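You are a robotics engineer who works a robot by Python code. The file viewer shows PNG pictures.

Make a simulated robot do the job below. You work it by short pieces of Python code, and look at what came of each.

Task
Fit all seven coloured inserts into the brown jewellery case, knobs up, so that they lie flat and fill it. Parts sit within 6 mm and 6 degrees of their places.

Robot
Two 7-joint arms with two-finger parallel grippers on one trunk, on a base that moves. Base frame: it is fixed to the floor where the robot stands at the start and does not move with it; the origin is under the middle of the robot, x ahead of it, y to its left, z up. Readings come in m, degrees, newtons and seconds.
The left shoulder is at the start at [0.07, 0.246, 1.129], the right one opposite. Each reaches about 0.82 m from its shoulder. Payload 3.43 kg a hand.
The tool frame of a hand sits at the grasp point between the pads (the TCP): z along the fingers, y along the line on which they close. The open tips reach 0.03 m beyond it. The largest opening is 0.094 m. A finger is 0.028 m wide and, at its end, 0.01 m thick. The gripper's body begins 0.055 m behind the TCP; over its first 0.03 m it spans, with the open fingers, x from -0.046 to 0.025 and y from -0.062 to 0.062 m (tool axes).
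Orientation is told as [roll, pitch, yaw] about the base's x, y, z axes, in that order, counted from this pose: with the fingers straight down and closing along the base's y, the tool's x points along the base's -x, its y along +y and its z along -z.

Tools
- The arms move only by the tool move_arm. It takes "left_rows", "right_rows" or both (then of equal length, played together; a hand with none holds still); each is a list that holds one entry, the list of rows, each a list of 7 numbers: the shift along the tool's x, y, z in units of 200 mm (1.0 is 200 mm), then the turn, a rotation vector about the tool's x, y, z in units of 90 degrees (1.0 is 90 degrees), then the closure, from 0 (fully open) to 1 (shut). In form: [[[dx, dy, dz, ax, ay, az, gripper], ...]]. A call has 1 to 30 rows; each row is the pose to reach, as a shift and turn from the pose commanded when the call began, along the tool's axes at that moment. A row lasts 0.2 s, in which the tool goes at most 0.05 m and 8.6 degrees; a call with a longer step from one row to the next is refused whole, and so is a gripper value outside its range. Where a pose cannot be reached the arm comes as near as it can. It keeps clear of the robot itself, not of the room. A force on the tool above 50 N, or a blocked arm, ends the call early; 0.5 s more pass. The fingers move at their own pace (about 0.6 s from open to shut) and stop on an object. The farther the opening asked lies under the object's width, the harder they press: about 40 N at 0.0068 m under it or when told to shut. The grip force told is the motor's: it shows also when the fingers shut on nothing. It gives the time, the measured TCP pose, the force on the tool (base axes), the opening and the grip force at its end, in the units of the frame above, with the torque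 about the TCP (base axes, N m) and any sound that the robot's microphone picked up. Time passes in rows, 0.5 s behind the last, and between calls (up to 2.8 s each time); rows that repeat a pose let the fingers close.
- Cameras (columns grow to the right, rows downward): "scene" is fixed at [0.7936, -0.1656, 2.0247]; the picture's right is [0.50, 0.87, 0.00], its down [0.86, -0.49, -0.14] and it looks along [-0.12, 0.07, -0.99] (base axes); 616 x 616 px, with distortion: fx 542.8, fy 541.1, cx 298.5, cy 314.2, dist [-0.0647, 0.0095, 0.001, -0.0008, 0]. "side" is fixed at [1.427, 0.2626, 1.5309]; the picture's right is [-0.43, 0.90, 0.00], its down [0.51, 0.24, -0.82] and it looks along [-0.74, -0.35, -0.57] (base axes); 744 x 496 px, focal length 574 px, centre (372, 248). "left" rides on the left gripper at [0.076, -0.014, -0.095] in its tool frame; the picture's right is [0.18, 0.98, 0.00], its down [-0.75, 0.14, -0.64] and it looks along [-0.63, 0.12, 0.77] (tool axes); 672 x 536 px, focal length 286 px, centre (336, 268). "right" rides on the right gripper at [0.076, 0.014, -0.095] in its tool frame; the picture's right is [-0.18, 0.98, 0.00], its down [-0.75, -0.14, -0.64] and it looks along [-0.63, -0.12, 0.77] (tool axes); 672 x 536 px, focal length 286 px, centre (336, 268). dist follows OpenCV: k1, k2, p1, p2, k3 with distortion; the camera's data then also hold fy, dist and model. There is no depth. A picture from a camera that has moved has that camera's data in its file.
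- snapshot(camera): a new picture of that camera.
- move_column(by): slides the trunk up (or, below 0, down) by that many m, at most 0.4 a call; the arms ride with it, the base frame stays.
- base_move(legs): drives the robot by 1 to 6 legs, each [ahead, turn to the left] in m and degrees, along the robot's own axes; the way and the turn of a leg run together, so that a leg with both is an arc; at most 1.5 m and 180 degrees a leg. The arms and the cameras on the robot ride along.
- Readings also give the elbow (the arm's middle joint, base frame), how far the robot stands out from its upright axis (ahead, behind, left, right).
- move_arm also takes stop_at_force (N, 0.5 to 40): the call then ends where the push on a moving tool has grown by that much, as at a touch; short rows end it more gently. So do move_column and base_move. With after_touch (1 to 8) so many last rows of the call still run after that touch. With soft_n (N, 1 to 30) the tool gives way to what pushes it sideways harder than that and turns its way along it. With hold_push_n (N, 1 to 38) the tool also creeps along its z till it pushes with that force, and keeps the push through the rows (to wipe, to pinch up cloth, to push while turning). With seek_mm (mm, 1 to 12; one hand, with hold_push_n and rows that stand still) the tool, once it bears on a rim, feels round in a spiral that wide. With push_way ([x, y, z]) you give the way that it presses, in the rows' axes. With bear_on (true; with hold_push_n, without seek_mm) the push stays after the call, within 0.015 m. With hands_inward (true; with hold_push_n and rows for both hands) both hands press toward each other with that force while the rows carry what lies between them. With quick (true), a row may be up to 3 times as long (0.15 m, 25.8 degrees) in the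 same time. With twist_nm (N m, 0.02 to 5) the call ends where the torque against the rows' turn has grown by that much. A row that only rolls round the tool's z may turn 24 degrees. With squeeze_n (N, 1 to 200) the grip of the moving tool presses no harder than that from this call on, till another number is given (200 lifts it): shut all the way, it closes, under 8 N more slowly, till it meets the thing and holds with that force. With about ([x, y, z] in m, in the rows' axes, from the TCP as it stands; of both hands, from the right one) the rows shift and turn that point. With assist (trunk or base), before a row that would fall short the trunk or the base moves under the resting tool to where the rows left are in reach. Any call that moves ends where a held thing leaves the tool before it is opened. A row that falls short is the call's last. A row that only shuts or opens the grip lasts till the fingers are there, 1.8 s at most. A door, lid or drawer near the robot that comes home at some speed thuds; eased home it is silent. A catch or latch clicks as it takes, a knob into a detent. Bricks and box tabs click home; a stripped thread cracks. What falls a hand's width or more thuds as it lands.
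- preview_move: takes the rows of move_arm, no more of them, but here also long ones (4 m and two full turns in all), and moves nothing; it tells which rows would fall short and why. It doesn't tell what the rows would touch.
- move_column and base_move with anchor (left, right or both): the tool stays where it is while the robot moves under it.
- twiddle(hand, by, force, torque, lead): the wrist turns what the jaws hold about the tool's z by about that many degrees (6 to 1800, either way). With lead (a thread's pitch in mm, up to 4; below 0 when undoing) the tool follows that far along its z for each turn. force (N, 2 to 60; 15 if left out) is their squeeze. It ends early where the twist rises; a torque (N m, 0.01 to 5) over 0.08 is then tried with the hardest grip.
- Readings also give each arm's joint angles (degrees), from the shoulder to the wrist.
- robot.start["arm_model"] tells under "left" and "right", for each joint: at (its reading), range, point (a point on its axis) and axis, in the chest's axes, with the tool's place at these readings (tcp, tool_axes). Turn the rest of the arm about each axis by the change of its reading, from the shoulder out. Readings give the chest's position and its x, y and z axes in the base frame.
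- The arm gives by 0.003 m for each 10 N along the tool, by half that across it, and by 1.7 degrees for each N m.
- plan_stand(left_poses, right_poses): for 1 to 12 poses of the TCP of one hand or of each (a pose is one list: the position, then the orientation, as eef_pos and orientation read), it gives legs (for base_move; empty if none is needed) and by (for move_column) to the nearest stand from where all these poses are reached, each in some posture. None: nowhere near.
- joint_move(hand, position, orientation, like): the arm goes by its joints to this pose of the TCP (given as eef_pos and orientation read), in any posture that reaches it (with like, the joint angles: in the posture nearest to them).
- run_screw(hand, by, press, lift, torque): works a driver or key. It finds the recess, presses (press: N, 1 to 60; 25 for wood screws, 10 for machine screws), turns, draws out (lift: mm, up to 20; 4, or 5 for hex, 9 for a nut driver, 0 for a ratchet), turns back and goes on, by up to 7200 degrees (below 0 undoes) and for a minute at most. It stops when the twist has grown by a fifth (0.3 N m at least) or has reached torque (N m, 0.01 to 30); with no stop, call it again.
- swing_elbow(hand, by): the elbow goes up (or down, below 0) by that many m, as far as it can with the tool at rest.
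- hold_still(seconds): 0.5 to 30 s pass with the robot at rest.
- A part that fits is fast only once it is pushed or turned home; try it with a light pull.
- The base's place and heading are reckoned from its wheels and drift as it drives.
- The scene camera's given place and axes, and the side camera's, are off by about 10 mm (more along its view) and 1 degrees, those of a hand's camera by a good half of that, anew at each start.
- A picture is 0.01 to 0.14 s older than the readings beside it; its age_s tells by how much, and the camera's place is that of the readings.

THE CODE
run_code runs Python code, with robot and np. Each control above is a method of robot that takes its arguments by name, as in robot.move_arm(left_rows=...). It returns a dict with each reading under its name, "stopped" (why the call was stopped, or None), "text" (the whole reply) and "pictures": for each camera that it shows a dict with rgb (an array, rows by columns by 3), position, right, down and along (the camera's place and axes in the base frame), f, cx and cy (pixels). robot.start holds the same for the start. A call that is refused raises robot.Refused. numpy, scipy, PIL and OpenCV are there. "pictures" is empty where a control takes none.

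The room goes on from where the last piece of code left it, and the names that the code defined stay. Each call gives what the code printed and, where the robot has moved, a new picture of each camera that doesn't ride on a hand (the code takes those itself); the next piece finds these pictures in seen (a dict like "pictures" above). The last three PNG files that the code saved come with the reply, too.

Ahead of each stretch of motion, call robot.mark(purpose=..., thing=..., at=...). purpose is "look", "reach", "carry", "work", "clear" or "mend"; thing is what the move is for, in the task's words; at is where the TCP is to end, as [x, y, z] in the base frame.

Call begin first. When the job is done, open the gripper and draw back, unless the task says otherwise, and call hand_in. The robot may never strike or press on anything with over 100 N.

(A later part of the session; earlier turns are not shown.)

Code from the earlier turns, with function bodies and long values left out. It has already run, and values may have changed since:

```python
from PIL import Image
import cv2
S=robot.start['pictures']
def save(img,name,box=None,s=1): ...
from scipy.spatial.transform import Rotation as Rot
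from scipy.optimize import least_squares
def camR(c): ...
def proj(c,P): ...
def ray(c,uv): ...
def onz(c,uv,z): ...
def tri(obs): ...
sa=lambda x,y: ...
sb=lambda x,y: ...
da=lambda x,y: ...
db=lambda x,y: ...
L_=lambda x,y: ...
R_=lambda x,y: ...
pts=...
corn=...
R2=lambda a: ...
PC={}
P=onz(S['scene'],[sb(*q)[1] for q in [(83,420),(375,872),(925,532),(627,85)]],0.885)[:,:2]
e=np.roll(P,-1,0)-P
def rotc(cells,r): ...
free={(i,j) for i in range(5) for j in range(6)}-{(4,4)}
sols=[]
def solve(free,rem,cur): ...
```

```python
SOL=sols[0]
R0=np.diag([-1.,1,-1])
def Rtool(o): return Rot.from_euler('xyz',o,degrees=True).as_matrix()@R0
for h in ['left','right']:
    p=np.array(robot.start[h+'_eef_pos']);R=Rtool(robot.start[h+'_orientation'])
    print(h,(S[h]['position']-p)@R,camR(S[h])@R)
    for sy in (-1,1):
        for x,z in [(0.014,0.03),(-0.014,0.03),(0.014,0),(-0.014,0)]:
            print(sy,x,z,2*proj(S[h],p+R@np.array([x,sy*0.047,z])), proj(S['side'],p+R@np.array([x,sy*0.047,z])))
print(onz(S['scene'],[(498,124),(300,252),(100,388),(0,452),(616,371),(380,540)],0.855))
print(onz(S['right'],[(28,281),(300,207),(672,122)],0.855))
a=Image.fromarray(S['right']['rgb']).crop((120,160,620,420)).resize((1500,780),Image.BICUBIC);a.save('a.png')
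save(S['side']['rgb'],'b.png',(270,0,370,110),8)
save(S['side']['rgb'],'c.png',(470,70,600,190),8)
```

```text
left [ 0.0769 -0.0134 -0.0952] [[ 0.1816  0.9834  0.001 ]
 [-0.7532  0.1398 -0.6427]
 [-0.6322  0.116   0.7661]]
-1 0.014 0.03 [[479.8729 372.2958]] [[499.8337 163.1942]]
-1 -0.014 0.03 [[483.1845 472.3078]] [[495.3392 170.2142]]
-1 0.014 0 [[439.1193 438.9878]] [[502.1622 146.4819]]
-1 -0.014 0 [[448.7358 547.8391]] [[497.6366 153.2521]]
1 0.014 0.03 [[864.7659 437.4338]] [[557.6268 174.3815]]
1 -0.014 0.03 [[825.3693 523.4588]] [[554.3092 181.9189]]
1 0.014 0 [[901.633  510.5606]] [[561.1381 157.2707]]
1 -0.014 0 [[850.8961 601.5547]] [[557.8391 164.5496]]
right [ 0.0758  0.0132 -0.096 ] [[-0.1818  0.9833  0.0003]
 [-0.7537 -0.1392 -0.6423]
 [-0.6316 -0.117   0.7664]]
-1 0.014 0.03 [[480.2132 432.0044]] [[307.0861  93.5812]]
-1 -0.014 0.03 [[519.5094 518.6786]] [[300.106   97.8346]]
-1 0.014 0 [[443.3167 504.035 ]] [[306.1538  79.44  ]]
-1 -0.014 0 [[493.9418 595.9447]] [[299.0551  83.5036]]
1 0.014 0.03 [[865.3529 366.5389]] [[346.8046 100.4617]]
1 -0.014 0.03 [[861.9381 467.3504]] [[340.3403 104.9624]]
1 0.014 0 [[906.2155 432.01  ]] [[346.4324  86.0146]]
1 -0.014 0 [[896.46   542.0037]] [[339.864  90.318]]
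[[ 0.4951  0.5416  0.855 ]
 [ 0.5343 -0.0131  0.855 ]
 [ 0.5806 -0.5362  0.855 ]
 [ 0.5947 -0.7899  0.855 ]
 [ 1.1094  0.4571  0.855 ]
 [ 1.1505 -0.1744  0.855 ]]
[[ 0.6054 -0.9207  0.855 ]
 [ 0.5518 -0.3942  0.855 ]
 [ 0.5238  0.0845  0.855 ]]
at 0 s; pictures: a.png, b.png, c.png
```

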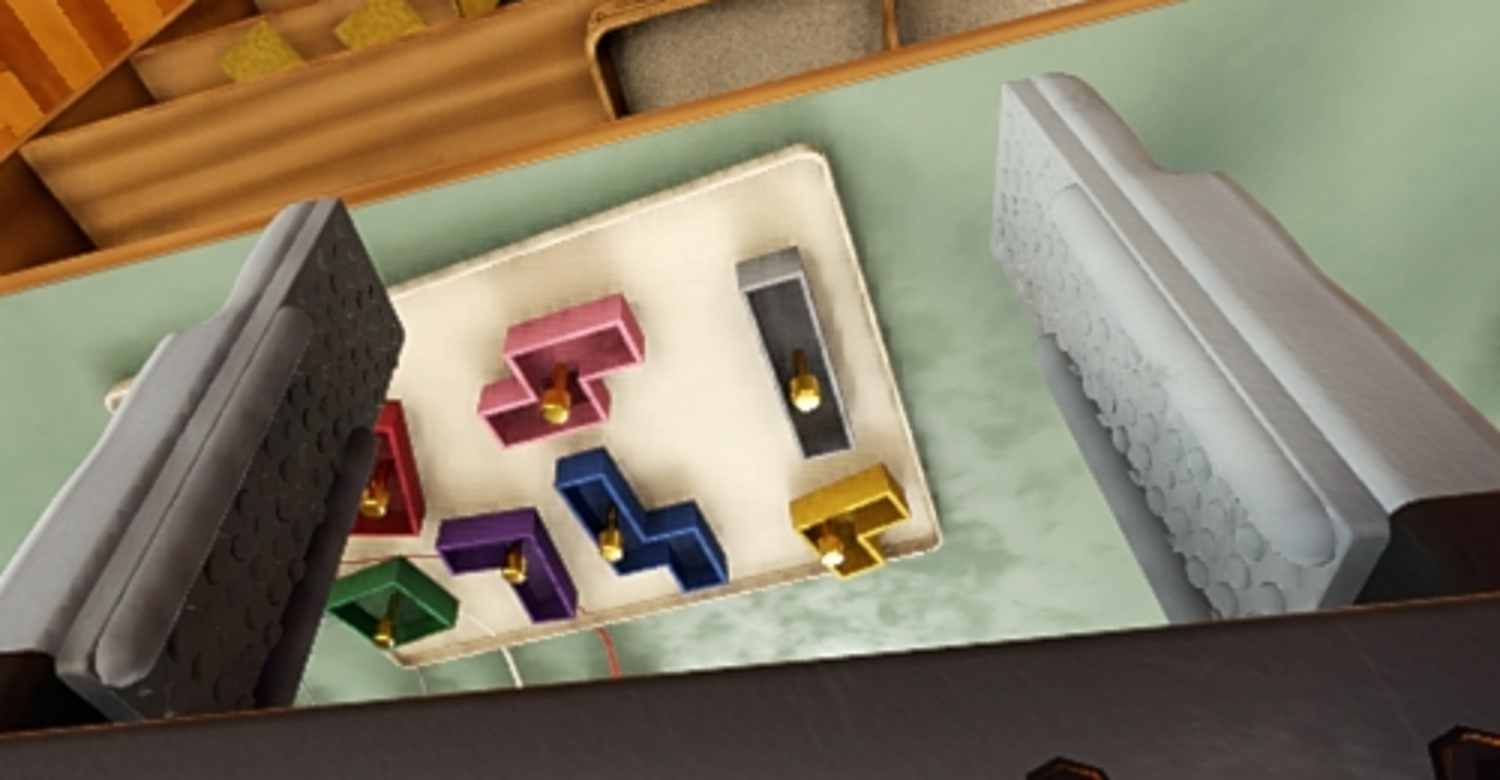

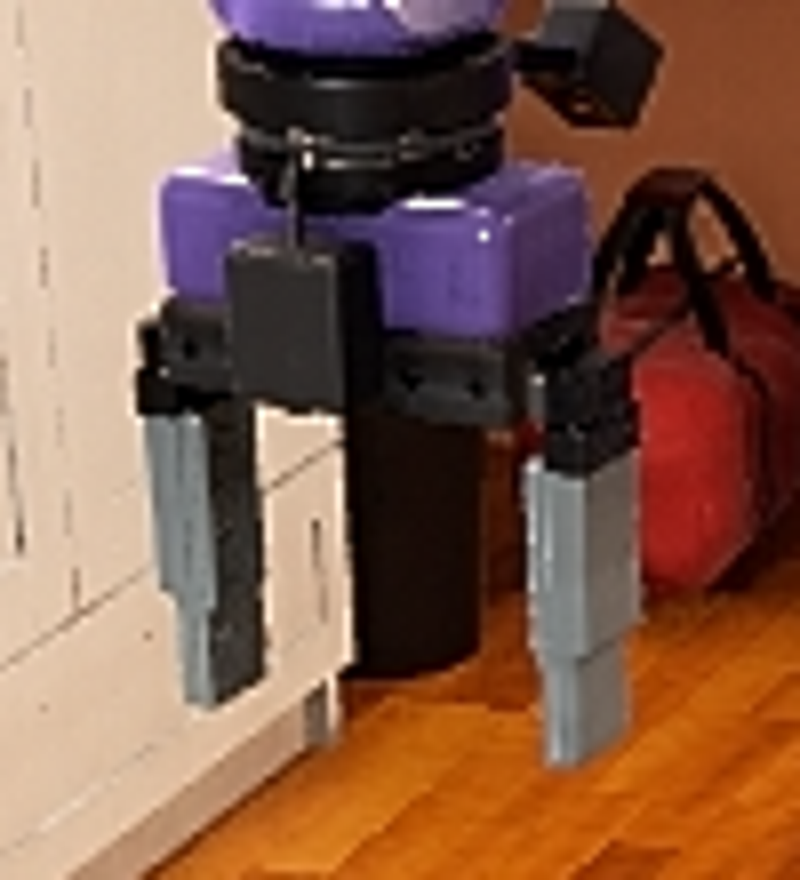

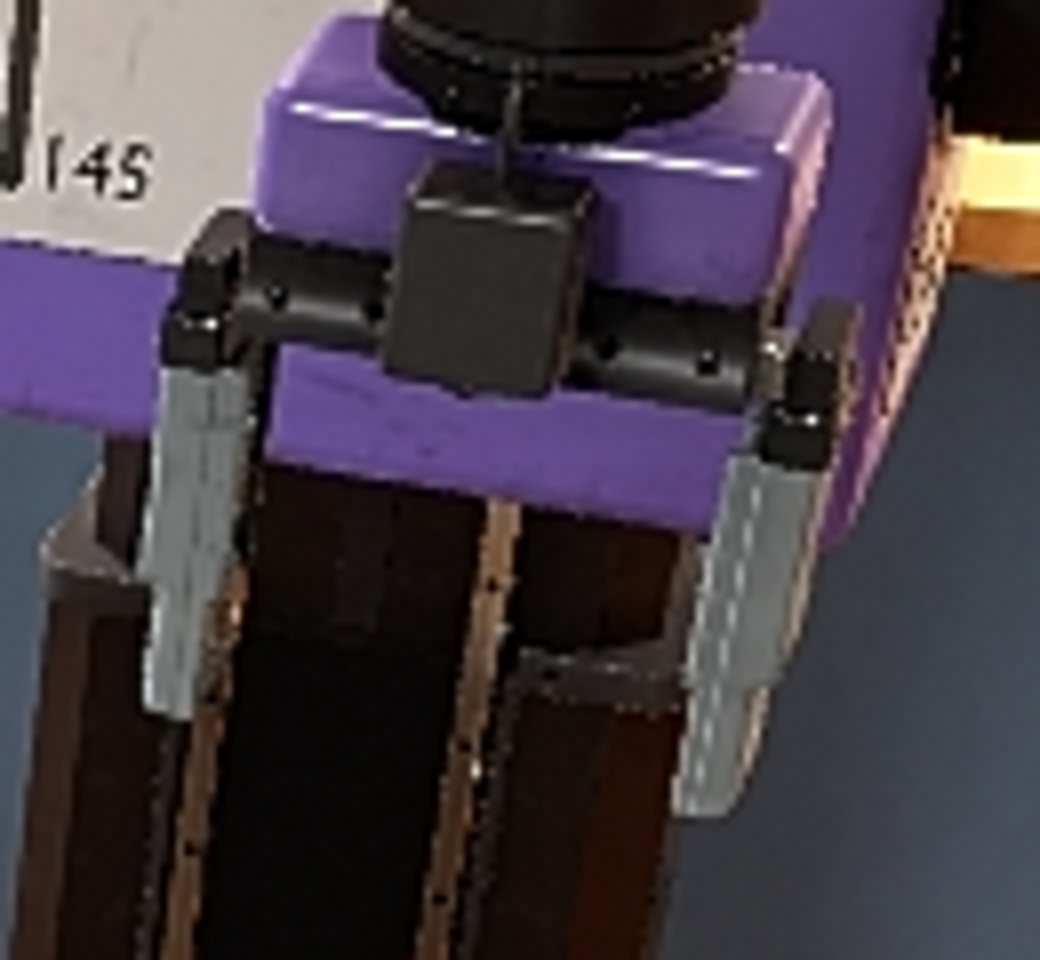

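```python
def adj(c,d):
    c2={k:v for k,v in c.items()}
    R=camR(c); c2['position']=np.array(c['position'])+d[:3]@R
    Rn=Rot.from_rotvec(d[3:6]).as_matrix()@R
    c2['right'],c2['down'],c2['along']=Rn; return c2
pts['tabL']=[('side',np.array([75.5,184.])),R_(56,562)]
pts['tray1']=[sa(655,44),da(1228,160),R_(786,419)]
pts['tray2']=[sa(1057,510),da(972,612),R_(866,685)]
pts['tray3']=[sa(423,1064),da(45,447),R_(510,765)]
pts['tray4']=[sa(32,579),da(474,62),R_(311,586)]
ra=lambda x,y:np.array([120+x/3,160+y/3])
tipobs=[('right','right',1,-1,ra(340,199)),('right','right',-1,-1,ra(404,330)),('right','right',1,1,ra(1003,84)),('right','right',-1,1,ra(992,245)),
('left','left',1,-1,np.array([470,333])/2),('left','left',-1,-1,np.array([475,438])/2),('left','left',1,1,np.array([887,408])/2),('left','left',-1,1,np.array([842,498])/2),
('right','side',-1,-1,np.array([270+218/8,707/8])),('right','side',-1,1,np.array([270+546/8,765/8])),
('left','side',-1,-1,np.array([470+192/8,70+720/8])),('left','side',-1,1,np.array([470+674/8,70+812/8]))]
names=list(pts); cams=['scene','side','left','right']
P0=np.array([tri([(S[c],uv) for c,uv in pts[k]])[0] for k in names])
def f(x):
    C={c:adj(S[c],x[6*i:6*i+6]) for i,c in enumerate(cams)}
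    r=[]
    for i,c in enumerate(cams):
        s=1 if i<2 else .6
        r+=list(x[6*i:6*i+6]/(s*np.array([.007,.007,.015,.012,.012,.012])))
    tz,tw,to=x[24:27]; r+=[(tz-.025)/.01,(tw-.014)/.002,(to-.047)/.001]
    P=x[27:].reshape(-1,3)
    for k,p in zip(names,P):
        for c,uv in pts[k]: r+=list((proj(C[c],p)[0]-uv)/.7)
    for h,c,sx,sy,uv in tipobs:
        p=np.array(robot.start[h+'_eef_pos'])+Rtool(robot.start[h+'_orientation'])@np.array([sx*tw,sy*to,tz])
        r+=list((proj(C[c],p)[0]-uv)/1.)
    return np.array(r)
o=least_squares(f,np.r_[np.zeros(24),.025,.014,.047,P0.ravel()],loss='soft_l1')
x=o.x;print(o.cost,len(o.fun));print(x[:24].reshape(4,6),x[24:27])
sd=np.sqrt(np.diag(np.linalg.inv(o.jac.T@o.jac)));print(sd[:30])
C0={c:adj(S[c],x[6*i:6*i+6]) for i,c in enumerate(cams)}; D0={c:x[6*i:6*i+6].copy() for i,c in enumerate(cams)}
PT=dict(zip(names,x[27:].reshape(-1,3)))
for k in names: print(k,PT[k],[np.round(proj(C0[c],PT[k])[0]-uv,1) for c,uv in pts[k]])
print(o.fun[-24:])
zt=PT['tabL'][2]
print(onz(C0['scene'],[(498,124),(300,252),(100,388),(0,452)],zt))
print('floor',onz(C0['right'],[(200,146),(606,19)],0.0))
for z in (.15,.2,.25,.3): 
    q=onz(C0['scene'],[(159,172),(170,135),(272,110),(306,156),(295,202),(240,238),(183,224)],z); print(z,q[:,:2].round(3).tolist(),np.linalg.norm(q[:,:2],axis=1))
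```

```text
34.76692236579949 199
[[-0.0068 -0.0006 -0.0176  0.0031  0.0036  0.0059]
 [-0.0001  0.0013  0.0037  0.0108 -0.0028 -0.0047]
 [-0.0031  0.0085  0.0038  0.0061 -0.0103  0.0052]
 [-0.002  -0.0015  0.0114 -0.0154  0.0055  0.0013]] [0.0258 0.0134 0.0484]
[0.0065 0.0056 0.0058 0.0051 0.0053 0.0029 0.004  0.0053 0.0048 0.0047 0.0037 0.0041 0.0008 0.0032 0.0035 0.0078 0.0042 0.0035 0.0007 0.0031 0.0035 0.0061
 0.0047 0.0032 0.0045 0.0002 0.0005 0.0021 0.0018 0.0048]
kgrey [ 0.7042 -0.285   0.8882] [array([-0.2, -0.1]), array([0.1, 0.2]), array([0. , 0.2])]
kpink [ 0.6898 -0.4231  0.8894] [array([0.3, 0. ]), array([-0.1, -0.2]), array([-0.1, -0.1])]
kred [ 0.7508 -0.5565  0.8879] [array([0.2, 0.1]), array([ 0.1, -0. ]), array([-0.2, -0. ])]
kblue [ 0.8204 -0.4199  0.8884] [array([ 0. , -0.2]), array([-0. ,  0.1]), array([-0.1,  0.1])]
kpurple [ 0.8339 -0.4898  0.8887] [array([ 0.1, -0.3]), array([-0.1,  0.1]), array([-0.1,  0.1])]
kgreen [ 0.8964 -0.6069  0.8876] [array([-0.2,  0.1]), array([ 0. , -0.1]), array([ 0.2, -0.1])]
kyellow [ 0.8507 -0.2795  0.8872] [array([-0.3, -0.5]), array([0.2, 0.2]), array([-0.4,  0.1]), array([0.1, 0.4])]
g1 [ 0.6342 -0.2786  0.8707] [array([-0.1,  0. ]), array([-0.4, -0. ]), array([ 0.3, -0.2])]
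g2 [ 0.6394 -0.3104  0.8686] [array([-0.2,  0.2]), array([-0.4, -0.1]), array([ 0.5, -0.3])]
g3 [ 0.7769 -0.2878  0.8701] [array([-0.3,  0.7]), array([ 0.6, -0. ]), array([-0.,  0.])]
g4 [ 0.7715 -0.2576  0.871 ] [array([-0.2,  0.5]), array([-0.4, -0.2]), array([ 1. , -0.6])]
c1 [0.5982 0.1282 0.8748] [array([ 1.3, -1.7]), array([-0.1,  0.2]), array([-0.5, -0.1])]
c2 [0.5882 0.3679 0.8761] [array([-0.7,  0.2]), array([-0. ,  0.1]), array([0.3, 0.2])]
c3 [0.7897 0.3745 0.8771] [array([ 0., -0.]), array([-0.,  0.])]
c4 [0.7998 0.1358 0.8753] [array([ 2.8, -0.3]), array([-0.3, -0. ]), array([-0.2, -0.2])]
post [0.764  0.3081 0.9005] [array([-0.2,  0.2]), array([ 0.1, -0. ]), array([0. , 0.1])]
y1 [ 0.8443 -0.2998  0.8702] [array([-0.9,  0.1]), array([-0.2,  0. ]), array([0.9, 2.7]), array([ 0.2, -1.1])]
y2 [ 0.8138 -0.2364  0.8644] [array([-0.2, -0.4]), array([0.9, 1.9]), array([-0.2, -0.2]), array([-0.6,  1.1])]
y3 [ 0.9074 -0.2705  0.8704] [array([-0.1,  0.1]), array([ 0.4, -0.2]), array([-1.4,  0.5]), array([ 0.4, -0. ])]
tabL [ 0.606  -0.9319  0.8392] [array([0.2, 0.4]), array([-0.2,  0.2])]
tray1 [ 0.5725 -0.2656  0.8573] [array([ 0.4, -0.2]), array([ 0.4, -0. ]), array([-0.5,  0.2])]
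tray2 [ 0.9017 -0.1995  0.8556] [array([-0.1,  0.6]), array([-0.1, -0.2]), array([ 0.5, -0.5])]
tray3 [ 0.9899 -0.633   0.8549] [array([0.1, 0.3]), array([-0. , -0.4]), array([ 0.2, -0.5])]
tray4 [ 0.663  -0.7002  0.8555] [array([ 0.5, -0.2]), array([-0.3, -0.1]), array([-0.2, -0.1])]
[ 0.1379 -0.9457  0.1589  0.3624  0.0131  0.33   -0.436   0.1222  0.4201 -0.3558 -0.377  -0.0181 -0.4854  0.4736  0.5738 -0.1611 -0.5167 -0.1397  0.2679
 -0.2346 -0.4496 -0.3659  0.4263 -0.1186]
[[ 0.4826  0.5463  0.8392]
 [ 0.5259 -0.0222  0.8392]
 [ 0.5765 -0.56    0.8392]
 [ 0.5926 -0.8217  0.8392]]
floor [[ 0.6082 -0.9305  0.    ]
 [ 0.4869  0.5516  0.    ]]
0.15 [[-0.148, -0.238], [-0.258, -0.136], [-0.156, 0.243], [0.067, 0.263], [0.202, 0.14], [0.222, -0.098], [0.074, -0.253]] [0.2799 0.2911 0.289  0.2712 0.2457 0.2429 0.2633]
0.2 [[-0.123, -0.236], [-0.23, -0.137], [-0.131, 0.232], [0.086, 0.251], [0.217, 0.132], [0.237, -0.1], [0.093, -0.251]] [0.2661 0.2674 0.2667 0.2656 0.2542 0.2575 0.2672]
0.25 [[-0.098, -0.234], [-0.202, -0.138], [-0.106, 0.221], [0.105, 0.24], [0.233, 0.124], [0.252, -0.102], [0.112, -0.249]] [0.254  0.2445 0.2453 0.2619 0.2637 0.2721 0.2724]
0.3 [[-0.073, -0.233], [-0.174, -0.139], [-0.081, 0.21], [0.124, 0.228], [0.248, 0.115], [0.267, -0.104], [0.131, -0.246]] [0.2439 0.2227 0.2253 0.26   0.274  0.2868 0.2789]
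at 0 s; pictures: none, as the robot has not moved
```

```python
AM=robot.start['arm_model']
def fk(h,q):
    m=AM[h]; R=np.eye(3);t=np.zeros(3); out=[]
    for i in range(7):
        p=np.array(m['point'][i]);a=np.array(m['axis'][i]);a=a/np.linalg.norm(a)
        out.append(R@p+t)
        Ri=cv2.Rodrigues(a*np.radians(q[i]-m['at'][i]))[0]
        t=t+R@(p-Ri@p);R=R@Ri
    return R@np.array(m['tcp'])+t, R@np.array(m['tool_axes']).T, out
Rz=lambda d:Rot.from_euler('z',d,degrees=True).as_matrix()
def ikpos(h,p,q0):
    rg=np.array(AM[h]['range'])
    def f(q):
        t,R,o=fk(h,np.r_[q,0]); mar=np.minimum(q-rg[:6,0],rg[:6,1]-q)
        return np.r_[(t-p)*1000,(R[:,2]-[0,0,-1])*300,(q-q0)*.002,np.maximum(0,15-mar)*.03]
    o=least_squares(f,np.clip(q0,rg[:6,0]+1,rg[:6,1]-1),bounds=(rg[:6,0],rg[:6,1]))
    return o.x,np.linalg.norm(o.fun[:6]),fk(h,np.r_[o.x,0])[2][3]
cc=np.mean([PT['c%d'%i] for i in (1,2,3,4)],0); ca=np.radians(2.0); pitch=0.036
KN={'grey':(2,.5),'pink':(1,1.5),'red':(1.5,1.5),'blue':(1.5,.5),'purple':(.5,1.5),'green':(1,1),'yellow':(.5,.5)}
TG={k:R2(SOL[k][0]*np.pi/2)@np.array(KN[k])+SOL[k][1]-[2.5,3] for k in KN}
W={}
for k in KN:
    W['pick '+k]=np.r_[PT['k'+k][:2],0.90]; W['put '+k]=np.r_[cc[:2]+R2(ca)@TG[k]*pitch,0.90]
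for b in [(0.21,-0.085,48),(0.205,-0.11,55)]:
    print(b)
    sh=np.array([b[0],b[1],1.13])+Rz(b[2])@[0.07,-0.246,0];print(sh)
    for k,p in sorted(W.items()):
        pl=Rz(-b[2])@(p-[b[0],b[1],1.13])
        q,e,el=ikpos('right',pl,np.array([140,30,-20,80,30,-90.]))
        print(k,p[:2],round(np.linalg.norm(p+[0,0,.19]-sh),3),q.round(0),round(e,2),el.round(2))
ps=[list(W[k])+[0,0,y] for k,y in [('pick green',-70),('pick grey',-80),('pick red',-100),('put pink',0),('put grey',0),('put yellow',90),('pick pink',-80)]]
print(robot.plan_stand(right_poses=ps))
print(robot.plan_stand(left_poses=ps))
```

```text
(0.21, -0.085, 48)
[ 0.4397 -0.1976  1.13  ]
pick blue [ 0.8204 -0.4199] 0.443 [148.  34. -74. 101.  47. -51.] 0.0 [ 0.2  -0.43  0.19]
pick green [ 0.8964 -0.6069] 0.615 [147.  75. -83.  34.  52. -86.] 0.0 [ 0.1  -0.53  0.04]
pick grey [ 0.7042 -0.285 ] 0.281 [154.  11. -64. 138.  53. -33.] 0.0 [ 0.21 -0.33  0.25]
pick pink [ 0.6898 -0.4231] 0.339 [147.  26. -86. 126.  66. -46.] 0.0 [ 0.21 -0.4   0.21]
pick purple [ 0.8339 -0.4898] 0.492 [148.  44. -80.  88.  49. -58.] 0.0 [ 0.17 -0.47  0.16]
pick red [ 0.7508 -0.5565] 0.477 [149.  48. -95.  92.  62. -61.] 0.0 [ 0.16 -0.48  0.15]
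pick yellow [ 0.8507 -0.2795] 0.421 [147.  24. -56. 107.  37. -45.] 0.0 [ 0.22 -0.38  0.2 ]
put blue [0.6946 0.2336] 0.503 [132.  -8.   8.  84.  13. -54.] 0.0 [ 0.3  -0.2   0.17]
put green [0.7505 0.1815] 0.492 [133.  -6.  -2.  88.  22. -53.] 0.0 [ 0.3  -0.22  0.17]
put grey [0.6208 0.2851] 0.517 [128.  -8.  23.  80.  -1. -58.] 0.0 [ 0.31 -0.19  0.15]
put pink [0.7275 0.3248] 0.598 [111.  -8.  13.  46.  11. -77.] 0.0 [ 0.35 -0.2   0.07]
put purple [0.6971 0.1617] 0.444 [140.  -8.   2. 101.  19. -45.] 0.0 [ 0.28 -0.2   0.2 ]
put red [0.6561 0.3043] 0.548 [122.  -8.  20.  69.   2. -64.] 0.0 [ 0.33 -0.19  0.13]
put yellow [0.7653 0.2721] 0.573 [118.  -8.   1.  59.  23. -69.] 0.0 [ 0.34 -0.21  0.11]
(0.205, -0.11, 55)
[ 0.4467 -0.1938  1.13  ]
pick blue [ 0.8204 -0.4199] 0.439 [148.  37. -83. 102.  54. -52.] 0.0 [ 0.19 -0.44  0.18]
pick green [ 0.8964 -0.6069] 0.612 [ 141.   79. -101.   36.   78.  -90.] 0.0 [ 0.08 -0.54  0.03]
pick grey [ 0.7042 -0.285 ] 0.276 [152.  12. -72. 139.  60. -35.] 0.0 [ 0.21 -0.34  0.24]
pick pink [ 0.6898 -0.4231] 0.337 [145.  30. -93. 126.  74. -51.] 0.0 [ 0.2  -0.42  0.19]
pick purple [ 0.8339 -0.4898] 0.489 [149.  47. -90.  89.  56. -60.] 0.0 [ 0.16 -0.48  0.15]
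pick red [ 0.7508 -0.5565] 0.475 [ 148.   53. -103.   93.   72.  -65.] 0.0 [ 0.14 -0.49  0.13]
pick yellow [ 0.8507 -0.2795] 0.415 [148.  26. -64. 108.  42. -45.] 0.0 [ 0.21 -0.4   0.2 ]
put blue [0.6946 0.2336] 0.496 [132.  -8.  -1.  87.  22. -54.] 0.0 [ 0.3  -0.21  0.17]
put green [0.7505 0.1815] 0.485 [134.  -2.  -7.  90.  22. -52.] 0.0 [ 0.3  -0.24  0.18]
put grey [0.6208 0.2851] 0.511 [130.  -8.  13.  82.   8. -56.] 0.0 [ 0.31 -0.2   0.16]
put pink [0.7275 0.3248] 0.591 [113.  -8.  -1.  50.  26. -74.] 0.0 [ 0.35 -0.21  0.08]
put purple [0.6971 0.1617] 0.437 [141.  -5.  -4. 103.  22. -45.] 0.0 [ 0.28 -0.22  0.2 ]
put red [0.6561 0.3043] 0.542 [125.  -8.   9.  71.  13. -62.] 0.0 [ 0.32 -0.2   0.14]
put yellow [0.7653 0.2721] 0.566 [119.  -4.  -5.  62.  26. -67.] 0.0 [ 0.34 -0.23  0.11]
{'stopped': None, 'text': 'legs: None\nby: None', 'legs': None, 'by': None, 'pictures': {}}
{'stopped': None, 'text': 'legs: None\nby: None', 'legs': None, 'by': None, 'pictures': {}}
at 0 s; pictures: scene, side
```

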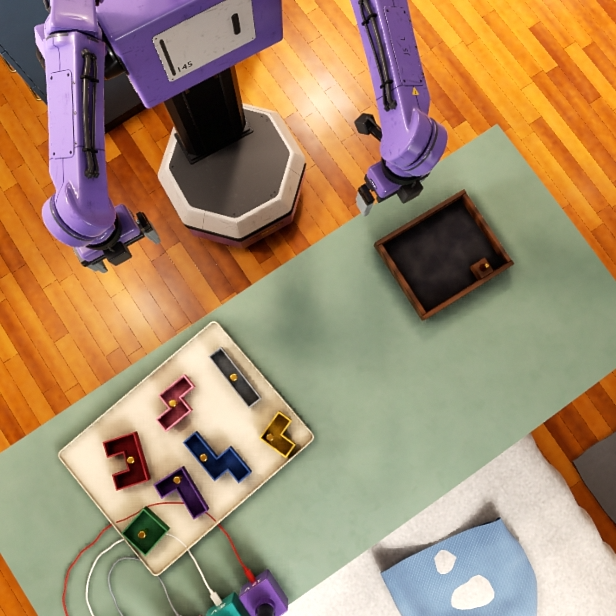

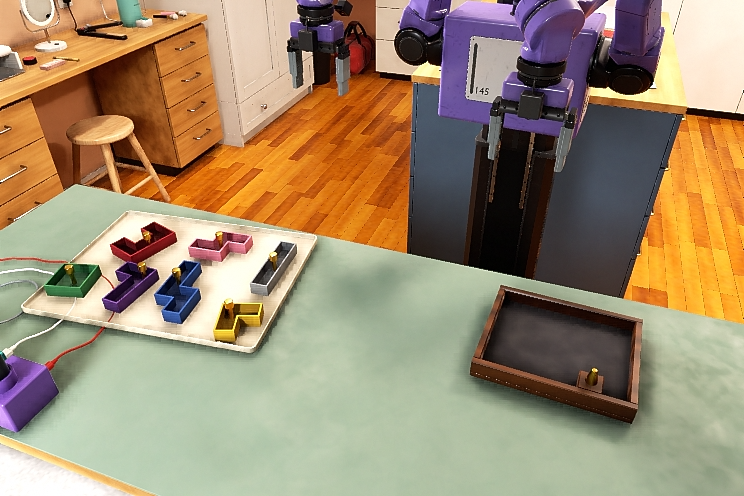

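```python
def mkrows(p0,Rt,poses):
    rows=[]
    for p,R,g in poses:
        rows.append([float(v) for v in np.r_[Rt.T@(np.array(p)-p0)/0.2, Rot.from_matrix(Rt.T@R).as_rotvec()/(np.pi/2), g]])
    return rows
p0=np.array(robot.start['right_eef_pos']);Rt=Rtool(robot.start['right_orientation'])
b=(0.21,-0.11,55)
def loc(p,y): return (Rz(-b[2])@(np.array(p)-[b[0],b[1],0]),Rtool([0,0,y-b[2]]),0)
up=np.array([0,0,.07])
for k,y0,y1 in [('green',-71,2),('grey',-81,2),('pink',-80,2),('red',-102,2),('blue',-80,92),('purple',-88,92),('yellow',-65,92)]:
    a,c=W['pick '+k],W['put '+k]
    seq=[loc([.82,-.2,1.03],-10),loc(a+up,y0),loc(a,y0),loc(a+up,y0),loc([.82,-.1,.99],(y0+y1)/2),loc(c+up,y1),loc(c,y1)]
    r=robot.preview_move(right_rows=[mkrows(p0,Rt,seq)]); print(k,r['text'])
```

```text
green every row is in reach
grey every row is in reach
pink every row is in reach
red every row is in reach
blue every row is in reach
purple every row is in reach
yellow every row is in reach
at 0 s; pictures: scene, side
```

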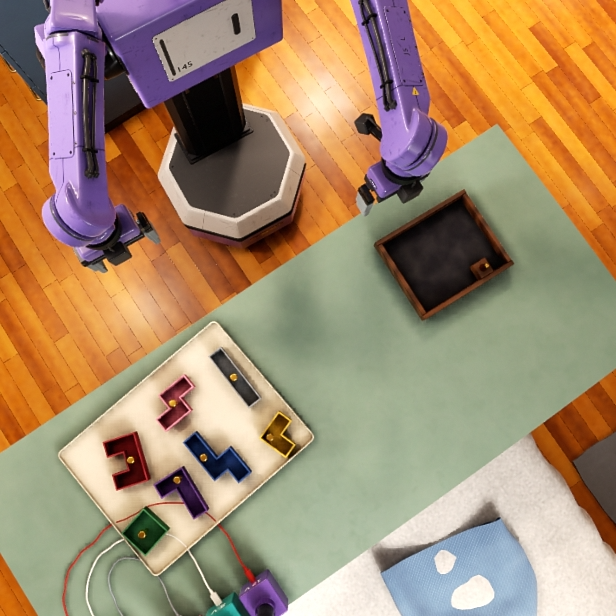

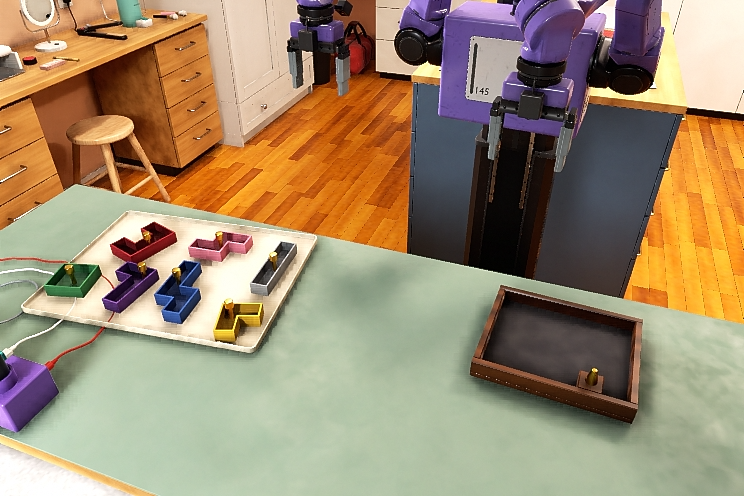

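```python
for b in [(0.195,-0.10,55),(0.185,-0.09,55),(0.19,-0.135,55),(0.225,-0.125,55)]:
  for k,y0,y1 in [('green',-71,2),('grey',-81,2),('pink',-80,2)]:
    a,c=W['pick '+k],W['put '+k]
    seq=[loc([.82,-.2,1.03],-10),loc(a+up,y0),loc(a,y0),loc(a+up,y0),loc([.82,-.1,.99],(y0+y1)/2),loc(c+up,y1),loc(c,y1)]
    r=robot.preview_move(right_rows=[mkrows(p0,Rt,seq)]); print(b,k,r['text'])
def drive(legs):
    x=y=h=0
    for d,t in legs:
        for i in range(200):
            h+=t/400; x+=d/200*np.cos(np.radians(h)); y+=d/200*np.sin(np.radians(h)); h+=t/400
    return x,y,h
print(drive([[0.05,-40],[0.153,0],[0.05,95]]))
```

```text
(0.195, -0.1, 55) green right hand would fall short: row 6 (row 6: the arm would meet the robot's body; short by 0.224 m and 28.0 degrees; another posture of the arm reaches the last pose; with assist the robot looks for a place from which the rows are in reach)
(0.195, -0.1, 55) grey every row is in reach
(0.195, -0.1, 55) pink every row is in reach
(0.185, -0.09, 55) green right hand would fall short: row 2, 3, 4 (row 2: joint 1 at its end (1 is at the shoulder); short by 0.017 m and 3.0 degrees; another posture of the arm reaches the last pose; with assist the robot looks for a place from which the rows are in reach)
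(0.185, -0.09, 55) grey every row is in reach
(0.185, -0.09, 55) pink every row is in reach
(0.19, -0.135, 55) green every row is in reach
(0.19, -0.135, 55) grey every row is in reach
(0.19, -0.135, 55) pink every row is in reach
(0.225, -0.125, 55) green right hand would fall short: row 1, 2, 3, 4, 5 (row 1: the arm would meet the robot's body; short by 0.283 m and 64.0 degrees; another posture of the arm reaches the last pose; with assist the robot looks for a place from which the rows are in reach)
(0.225, -0.125, 55) grey right hand would fall short: row 1, 2, 3, 4, 5 (row 1: the arm would meet the robot's body; short by 0.283 m and 64.0 degrees; another posture of the arm reaches the last pose; with assist the robot looks for a place from which the rows are in reach)
(0.225, -0.125, 55) pink right hand would fall short: row 1, 2, 3, 4, 5 (row 1: the arm would meet the robot's body; short by 0.283 m and 64.0 degrees; another posture of the arm reaches the last pose; with assist the robot looks for a place from which the rows are in reach)
(np.float64(0.20732699564380833), np.float64(-0.10929832631405548), 54.99999999999947)
at 0 s; pictures: scene, side
```

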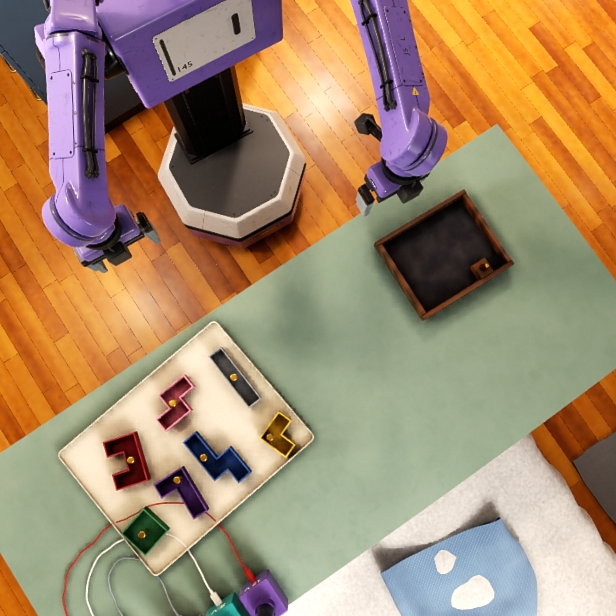

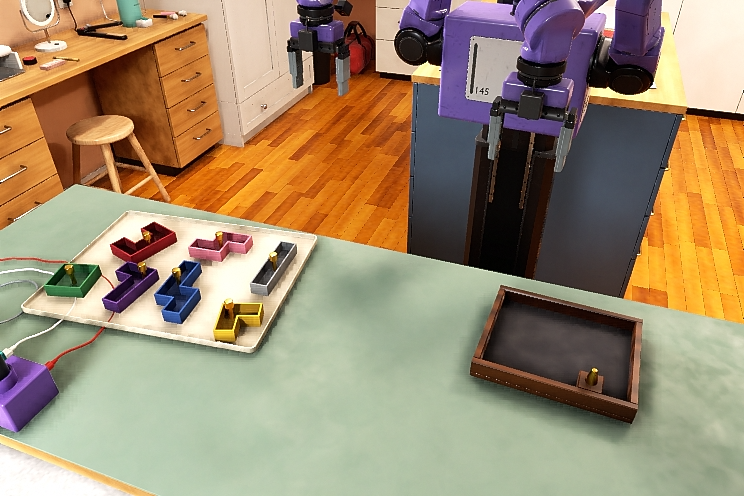

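```python
def polar(sh,a,ya,c,yc,n=8,bulge=0.0):
    a=np.array(a,float);c=np.array(c,float)
    ra_,rc=np.linalg.norm((a-sh)[:2]),np.linalg.norm((c-sh)[:2])
    ta,tc=np.arctan2(*(a-sh)[1::-1]),np.arctan2(*(c-sh)[1::-1])
    out=[]
    for s in np.linspace(0,1,n+1)[1:]:
        r=ra_+(rc-ra_)*s+bulge*np.sin(np.pi*s);t=ta+(tc-ta)*s
        out.append((np.array([sh[0]+r*np.cos(t),sh[1]+r*np.sin(t),a[2]+(c[2]-a[2])*s]),ya+(yc-ya)*s))
    return out
for b in [(0.205,-0.12,55),(0.22,-0.125,55),(0.2,-0.145,60)]:
  sh=np.array([b[0],b[1],1.13])+Rz(b[2])@[0.07,-0.246,0]
  st=np.array([b[0],b[1],0])+Rz(b[2])@p0
  for k,y0,y1 in [('green',-71,2),('grey',-81,2),('pink',-80,2),('red',-102,2),('blue',-80,92),('purple',-88,92),('yellow',-65,92)]:
    a,c=W['pick '+k],W['put '+k]
    seq=polar(sh,st,b[2],a+up,y0)+[(a,y0),(a+up,y0)]+polar(sh,a+up,y0,c+up,y1)+[(c,y1)]
    r=robot.preview_move(right_rows=[mkrows(p0,Rt,[loc(*s) for s in seq])]); print(b,k,r['text'])
```

```text
(0.205, -0.12, 55) green every row is in reach
(0.205, -0.12, 55) grey every row is in reach
(0.205, -0.12, 55) pink every row is in reach
(0.205, -0.12, 55) red every row is in reach
(0.205, -0.12, 55) blue every row is in reach
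(0.205, -0.12, 55) purple every row is in reach
(0.205, -0.12, 55) yellow every row is in reach
(0.22, -0.125, 55) green every row is in reach
(0.22, -0.125, 55) grey every row is in reach
(0.22, -0.125, 55) pink every row is in reach
(0.22, -0.125, 55) red every row is in reach
(0.22, -0.125, 55) blue every row is in reach
(0.22, -0.125, 55) purple every row is in reach
(0.22, -0.125, 55) yellow every row is in reach
(0.2, -0.145, 60) green every row is in reach
(0.2, -0.145, 60) grey every row is in reach
(0.2, -0.145, 60) pink every row is in reach
(0.2, -0.145, 60) red every row is in reach
(0.2, -0.145, 60) blue every row is in reach
(0.2, -0.145, 60) purple every row is in reach
(0.2, -0.145, 60) yellow every row is in reach
at 0 s; pictures: scene, side
```

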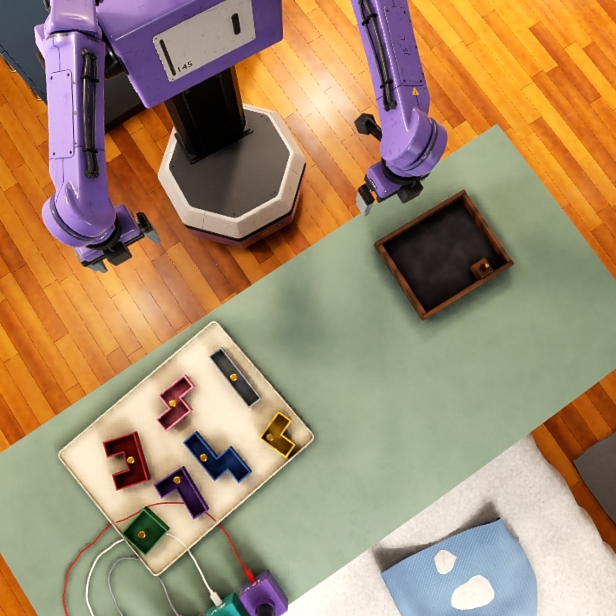

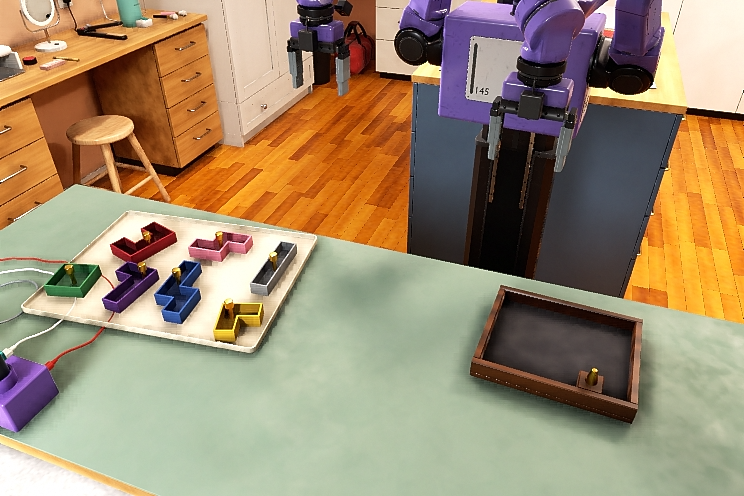

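```python
o=least_squares(lambda v:np.array(drive([[0.04,v[0]],[v[1],0],[0.04,55-v[0]]])[:2])-[0.205,-0.118],[-40,.16],x_scale=[10,.1])
legs=[[0.04,float(o.x[0])],[float(o.x[1]),0],[0.04,float(55-o.x[0])]];print(legs,drive(legs))
robot.mark(purpose='reach',thing='inserts on the tray (stand that reaches tray and jewellery case)',at=[0.716,0.058,1.143])
r=robot.base_move(legs=legs);print(r['text']);print(r['pictures'].keys())
last=r
s=robot.snapshot(camera='right');print(s['text'],s.keys())
save(s['pictures']['right']['rgb'],'a.png',None,2)
```

```text
[[0.04, -39.51695168099466], [0.1721526833239583, 0], [0.04, 94.51695168099465]] (np.float64(0.20499999999999838), np.float64(-0.11799999999999895), 55.00000000000033)
time_s: 7.9
left_eef_pos: [0.4248, 0.4285, 1.1363]
left_orientation: [0.0, 0.0, 55.2]
left_force: [0.0, 0.1, -0.1]
left_moment: [0.01, 0.02, -0.03]
left_grip_width: 0.0942
left_gripper_force: 0.1
left_joint angles: [147.5, -3.6, 15.3, 68.1, 23.5, -95.4, 44.6]
left_elbow: [0.1697, 0.2132, 1.3561]
right_eef_pos: [0.7181, 0.0622, 1.1435]
right_orientation: [0.0, 0.0, 55.2]
right_force: [0.0, 1.0, 0.5]
right_moment: [0.0, 0.01, -0.01]
right_grip_width: 0.0938
right_gripper_force: 0.1
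right_joint angles: [169.6, -19.4, -25.7, 105.7, 48.7, -88.4, -4.3]
right_elbow: [0.4215, -0.0884, 1.3973]
trunk travel left (down, up): [-0.709, 0.131]
robot x, y, heading: [0.207, -0.1138, 55.4]
stands out: [0.632, 0.272, 0.309, 0.38]
chest position: [0.2072, -0.1162, 1.1284]
chest axes: [[0.5713, 0.8207, 0.0], [-0.8207, 0.5713, 0.0001], [0.0, 0.0, 1.0]]
dict_keys([])
taken dict_keys(['stopped', 'text', 'taken', 'pictures'])
at 8 s; pictures: scene, side, a.png
```

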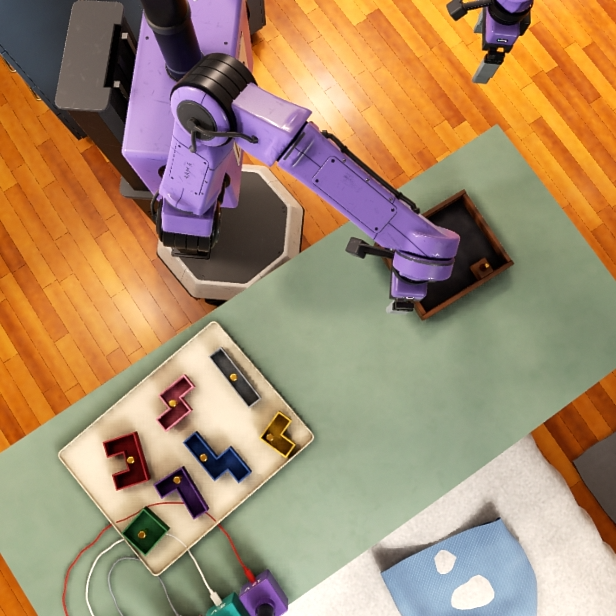

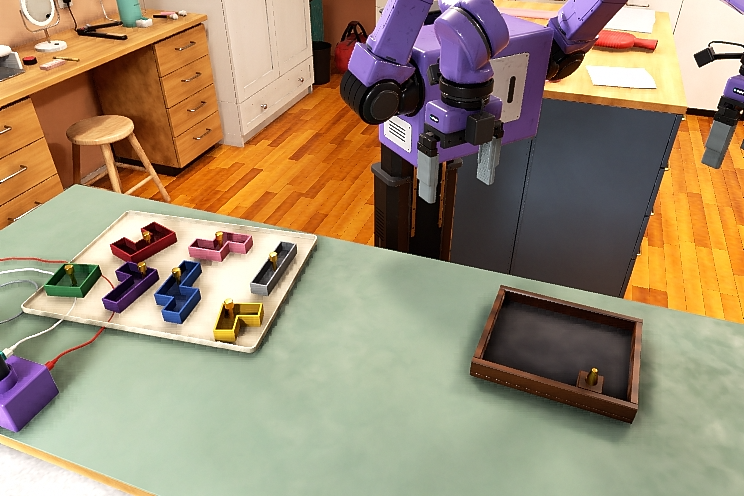

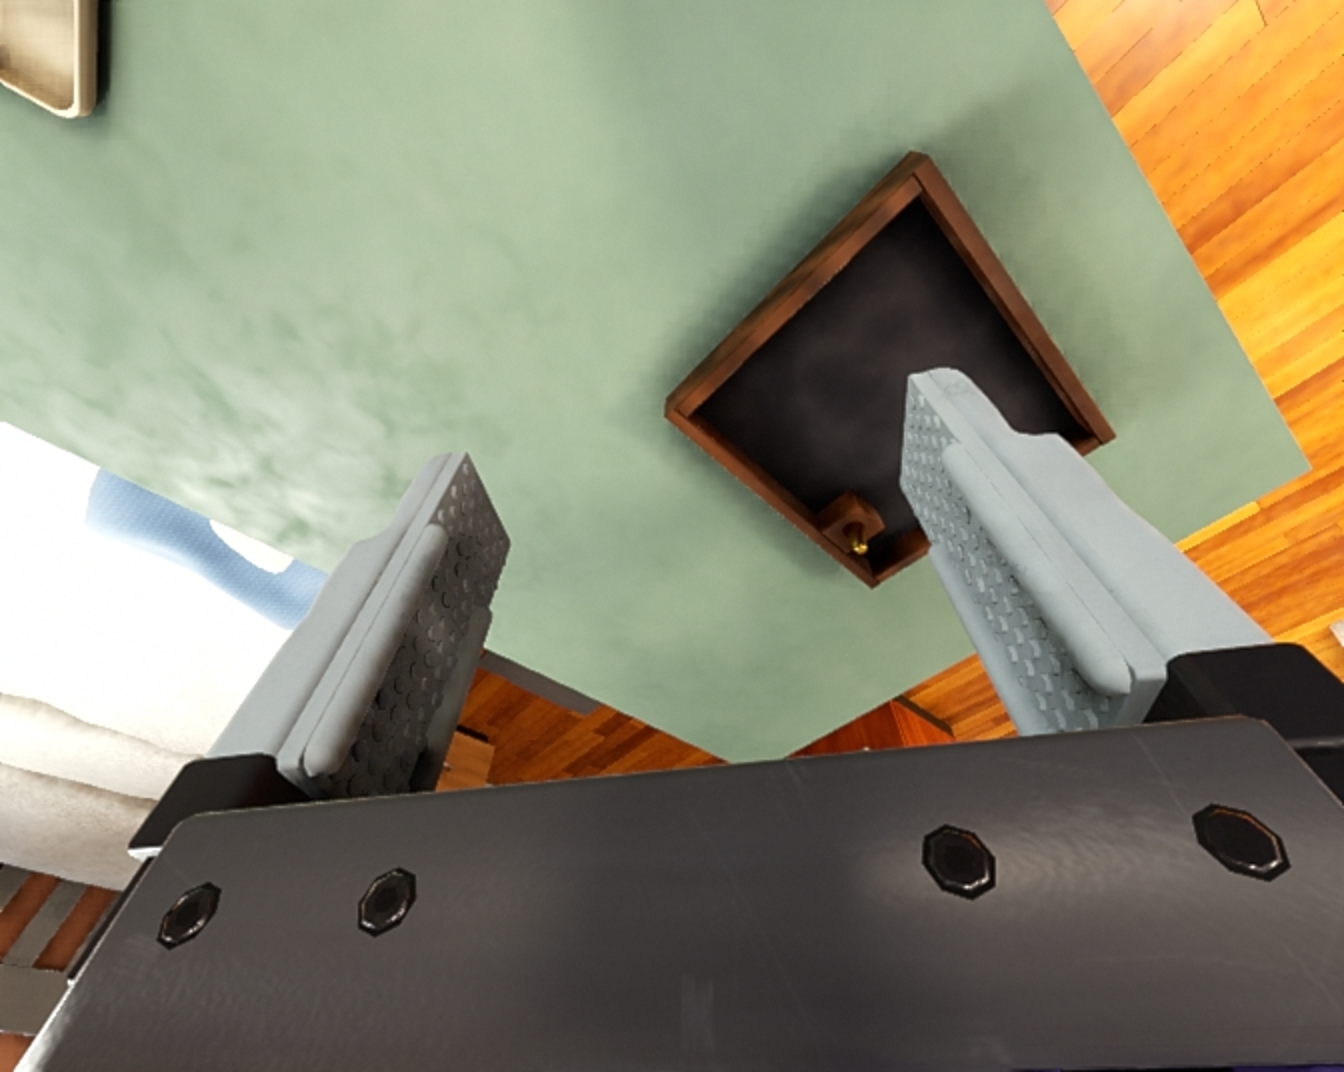

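```python
VIEWS=[]
def addview(tag,pic=None):
    pic=pic or robot.snapshot(camera='right')['pictures']['right']
    v=dict(tag=tag,pic=pic,rgb=pic['rgb'],p=np.array(last['right_eef_pos']),o=np.array(last['right_orientation']),w=last['right_grip_width'],q=np.array(last['right_joint angles']),cp=CMD['p'].copy(),cR=CMD['R'].copy(),chest=np.array(last['chest position']))
    VIEWS.append(v); return v
CMD=dict(p=np.array(last['right_eef_pos']),R=Rtool([0,0,55.15]),yaw=55.15,g=0.0)
addview('stand',s['pictures']['right'])
SH=np.array([0.207,-0.116,1.129])+Rz(55.15)@[0.07,-0.246,0]
G=lambda w:float(np.clip(1-w/0.094,0,1))
def timed(path,vmax=0.045,wmax=8.0,acc=0.35):
    # path: dense array of x,y,z,yaw,g ; gives rows with eased speed
    path=np.array(path,float); d=np.diff(path,axis=0)
    c=np.r_[0,np.cumsum(np.maximum(np.linalg.norm(d[:,:3],axis=1)/vmax,np.abs(d[:,3])/wmax)+1e-9)]
    n=1
    while True:
        v=np.minimum(1,np.minimum(np.arange(1,n+1),np.arange(n,0,-1))*acc)
        if v.sum()>=c[-1]: break
        n+=1
    t=np.cumsum(v)/v.sum()*c[-1]
    return np.array([np.interp(t,c,path[:,i]) for i in range(5)]).T
def here(): return np.r_[CMD['p'],CMD['yaw'],CMD['g']]
def run(way,check=True,tilt=None,**kw):
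    global last
    poses=[(w[:3],Rtool([0,0,w[3]]),float(np.clip(w[4],0,1))) for w in way]
    rows=mkrows(CMD['p'],CMD['R'],poses)
    if check:
        t=robot.preview_move(right_rows=[rows])['text']
        if 'every row is in reach' not in t: raise RuntimeError(t)
    last=robot.move_arm(right_rows=[rows],**kw)
    CMD.update(p=np.array(way[-1][:3]),R=poses[-1][1],yaw=way[-1][3],g=way[-1][4])
    print(len(rows),'rows; stopped',last['stopped'],'pos',last['right_eef_pos'],last['right_orientation'],'err mm',((np.array(last['right_eef_pos'])-CMD['p'])*1000).round(1),'F',last['right_force'],'M',last['right_moment'],'w',last['right_grip_width'],last['right_gripper_force'],'q',last['right_joint angles'],[l for l in last['text'].split('\n') if 'sound' in l or 'heard' in l])
    if last['stopped']:
        CMD.update(p=np.array(last['right_eef_pos']),yaw=last['right_orientation'][2],R=Rtool([0,0,last['right_orientation'][2]]))
    return last
tgt=np.r_[PT['kblue'][:2],0.975]
pp=polar(SH,CMD['p'],CMD['yaw'],tgt,-80,60)
path=[here()]+[np.r_[p,y,G(0.04)*min(1,i/40)] for i,(p,y) in enumerate(pp)]
robot.mark(purpose='reach',thing='blue insert',at=[*map(float,PT['kblue'][:2]),0.90])
run(timed(path)); print(last['pictures'].keys())
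v=addview('hover blue'); save(v['rgb'],'a.png',None,2)
```

```text
19 rows; stopped None pos [0.8188, -0.42, 0.9739] [0.0, 0.2, -80.0] err mm [-1.6 -0.1 -1.1] F [-0.4, 0.0, 0.2] M [0.04, 0.02, -0.02] w 0.04 0.1 q [150.4, 27.6, -88.7, 103.7, 54.0, -63.9, 40.2] []
dict_keys([])
at 12 s; pictures: scene, side, a.png
```

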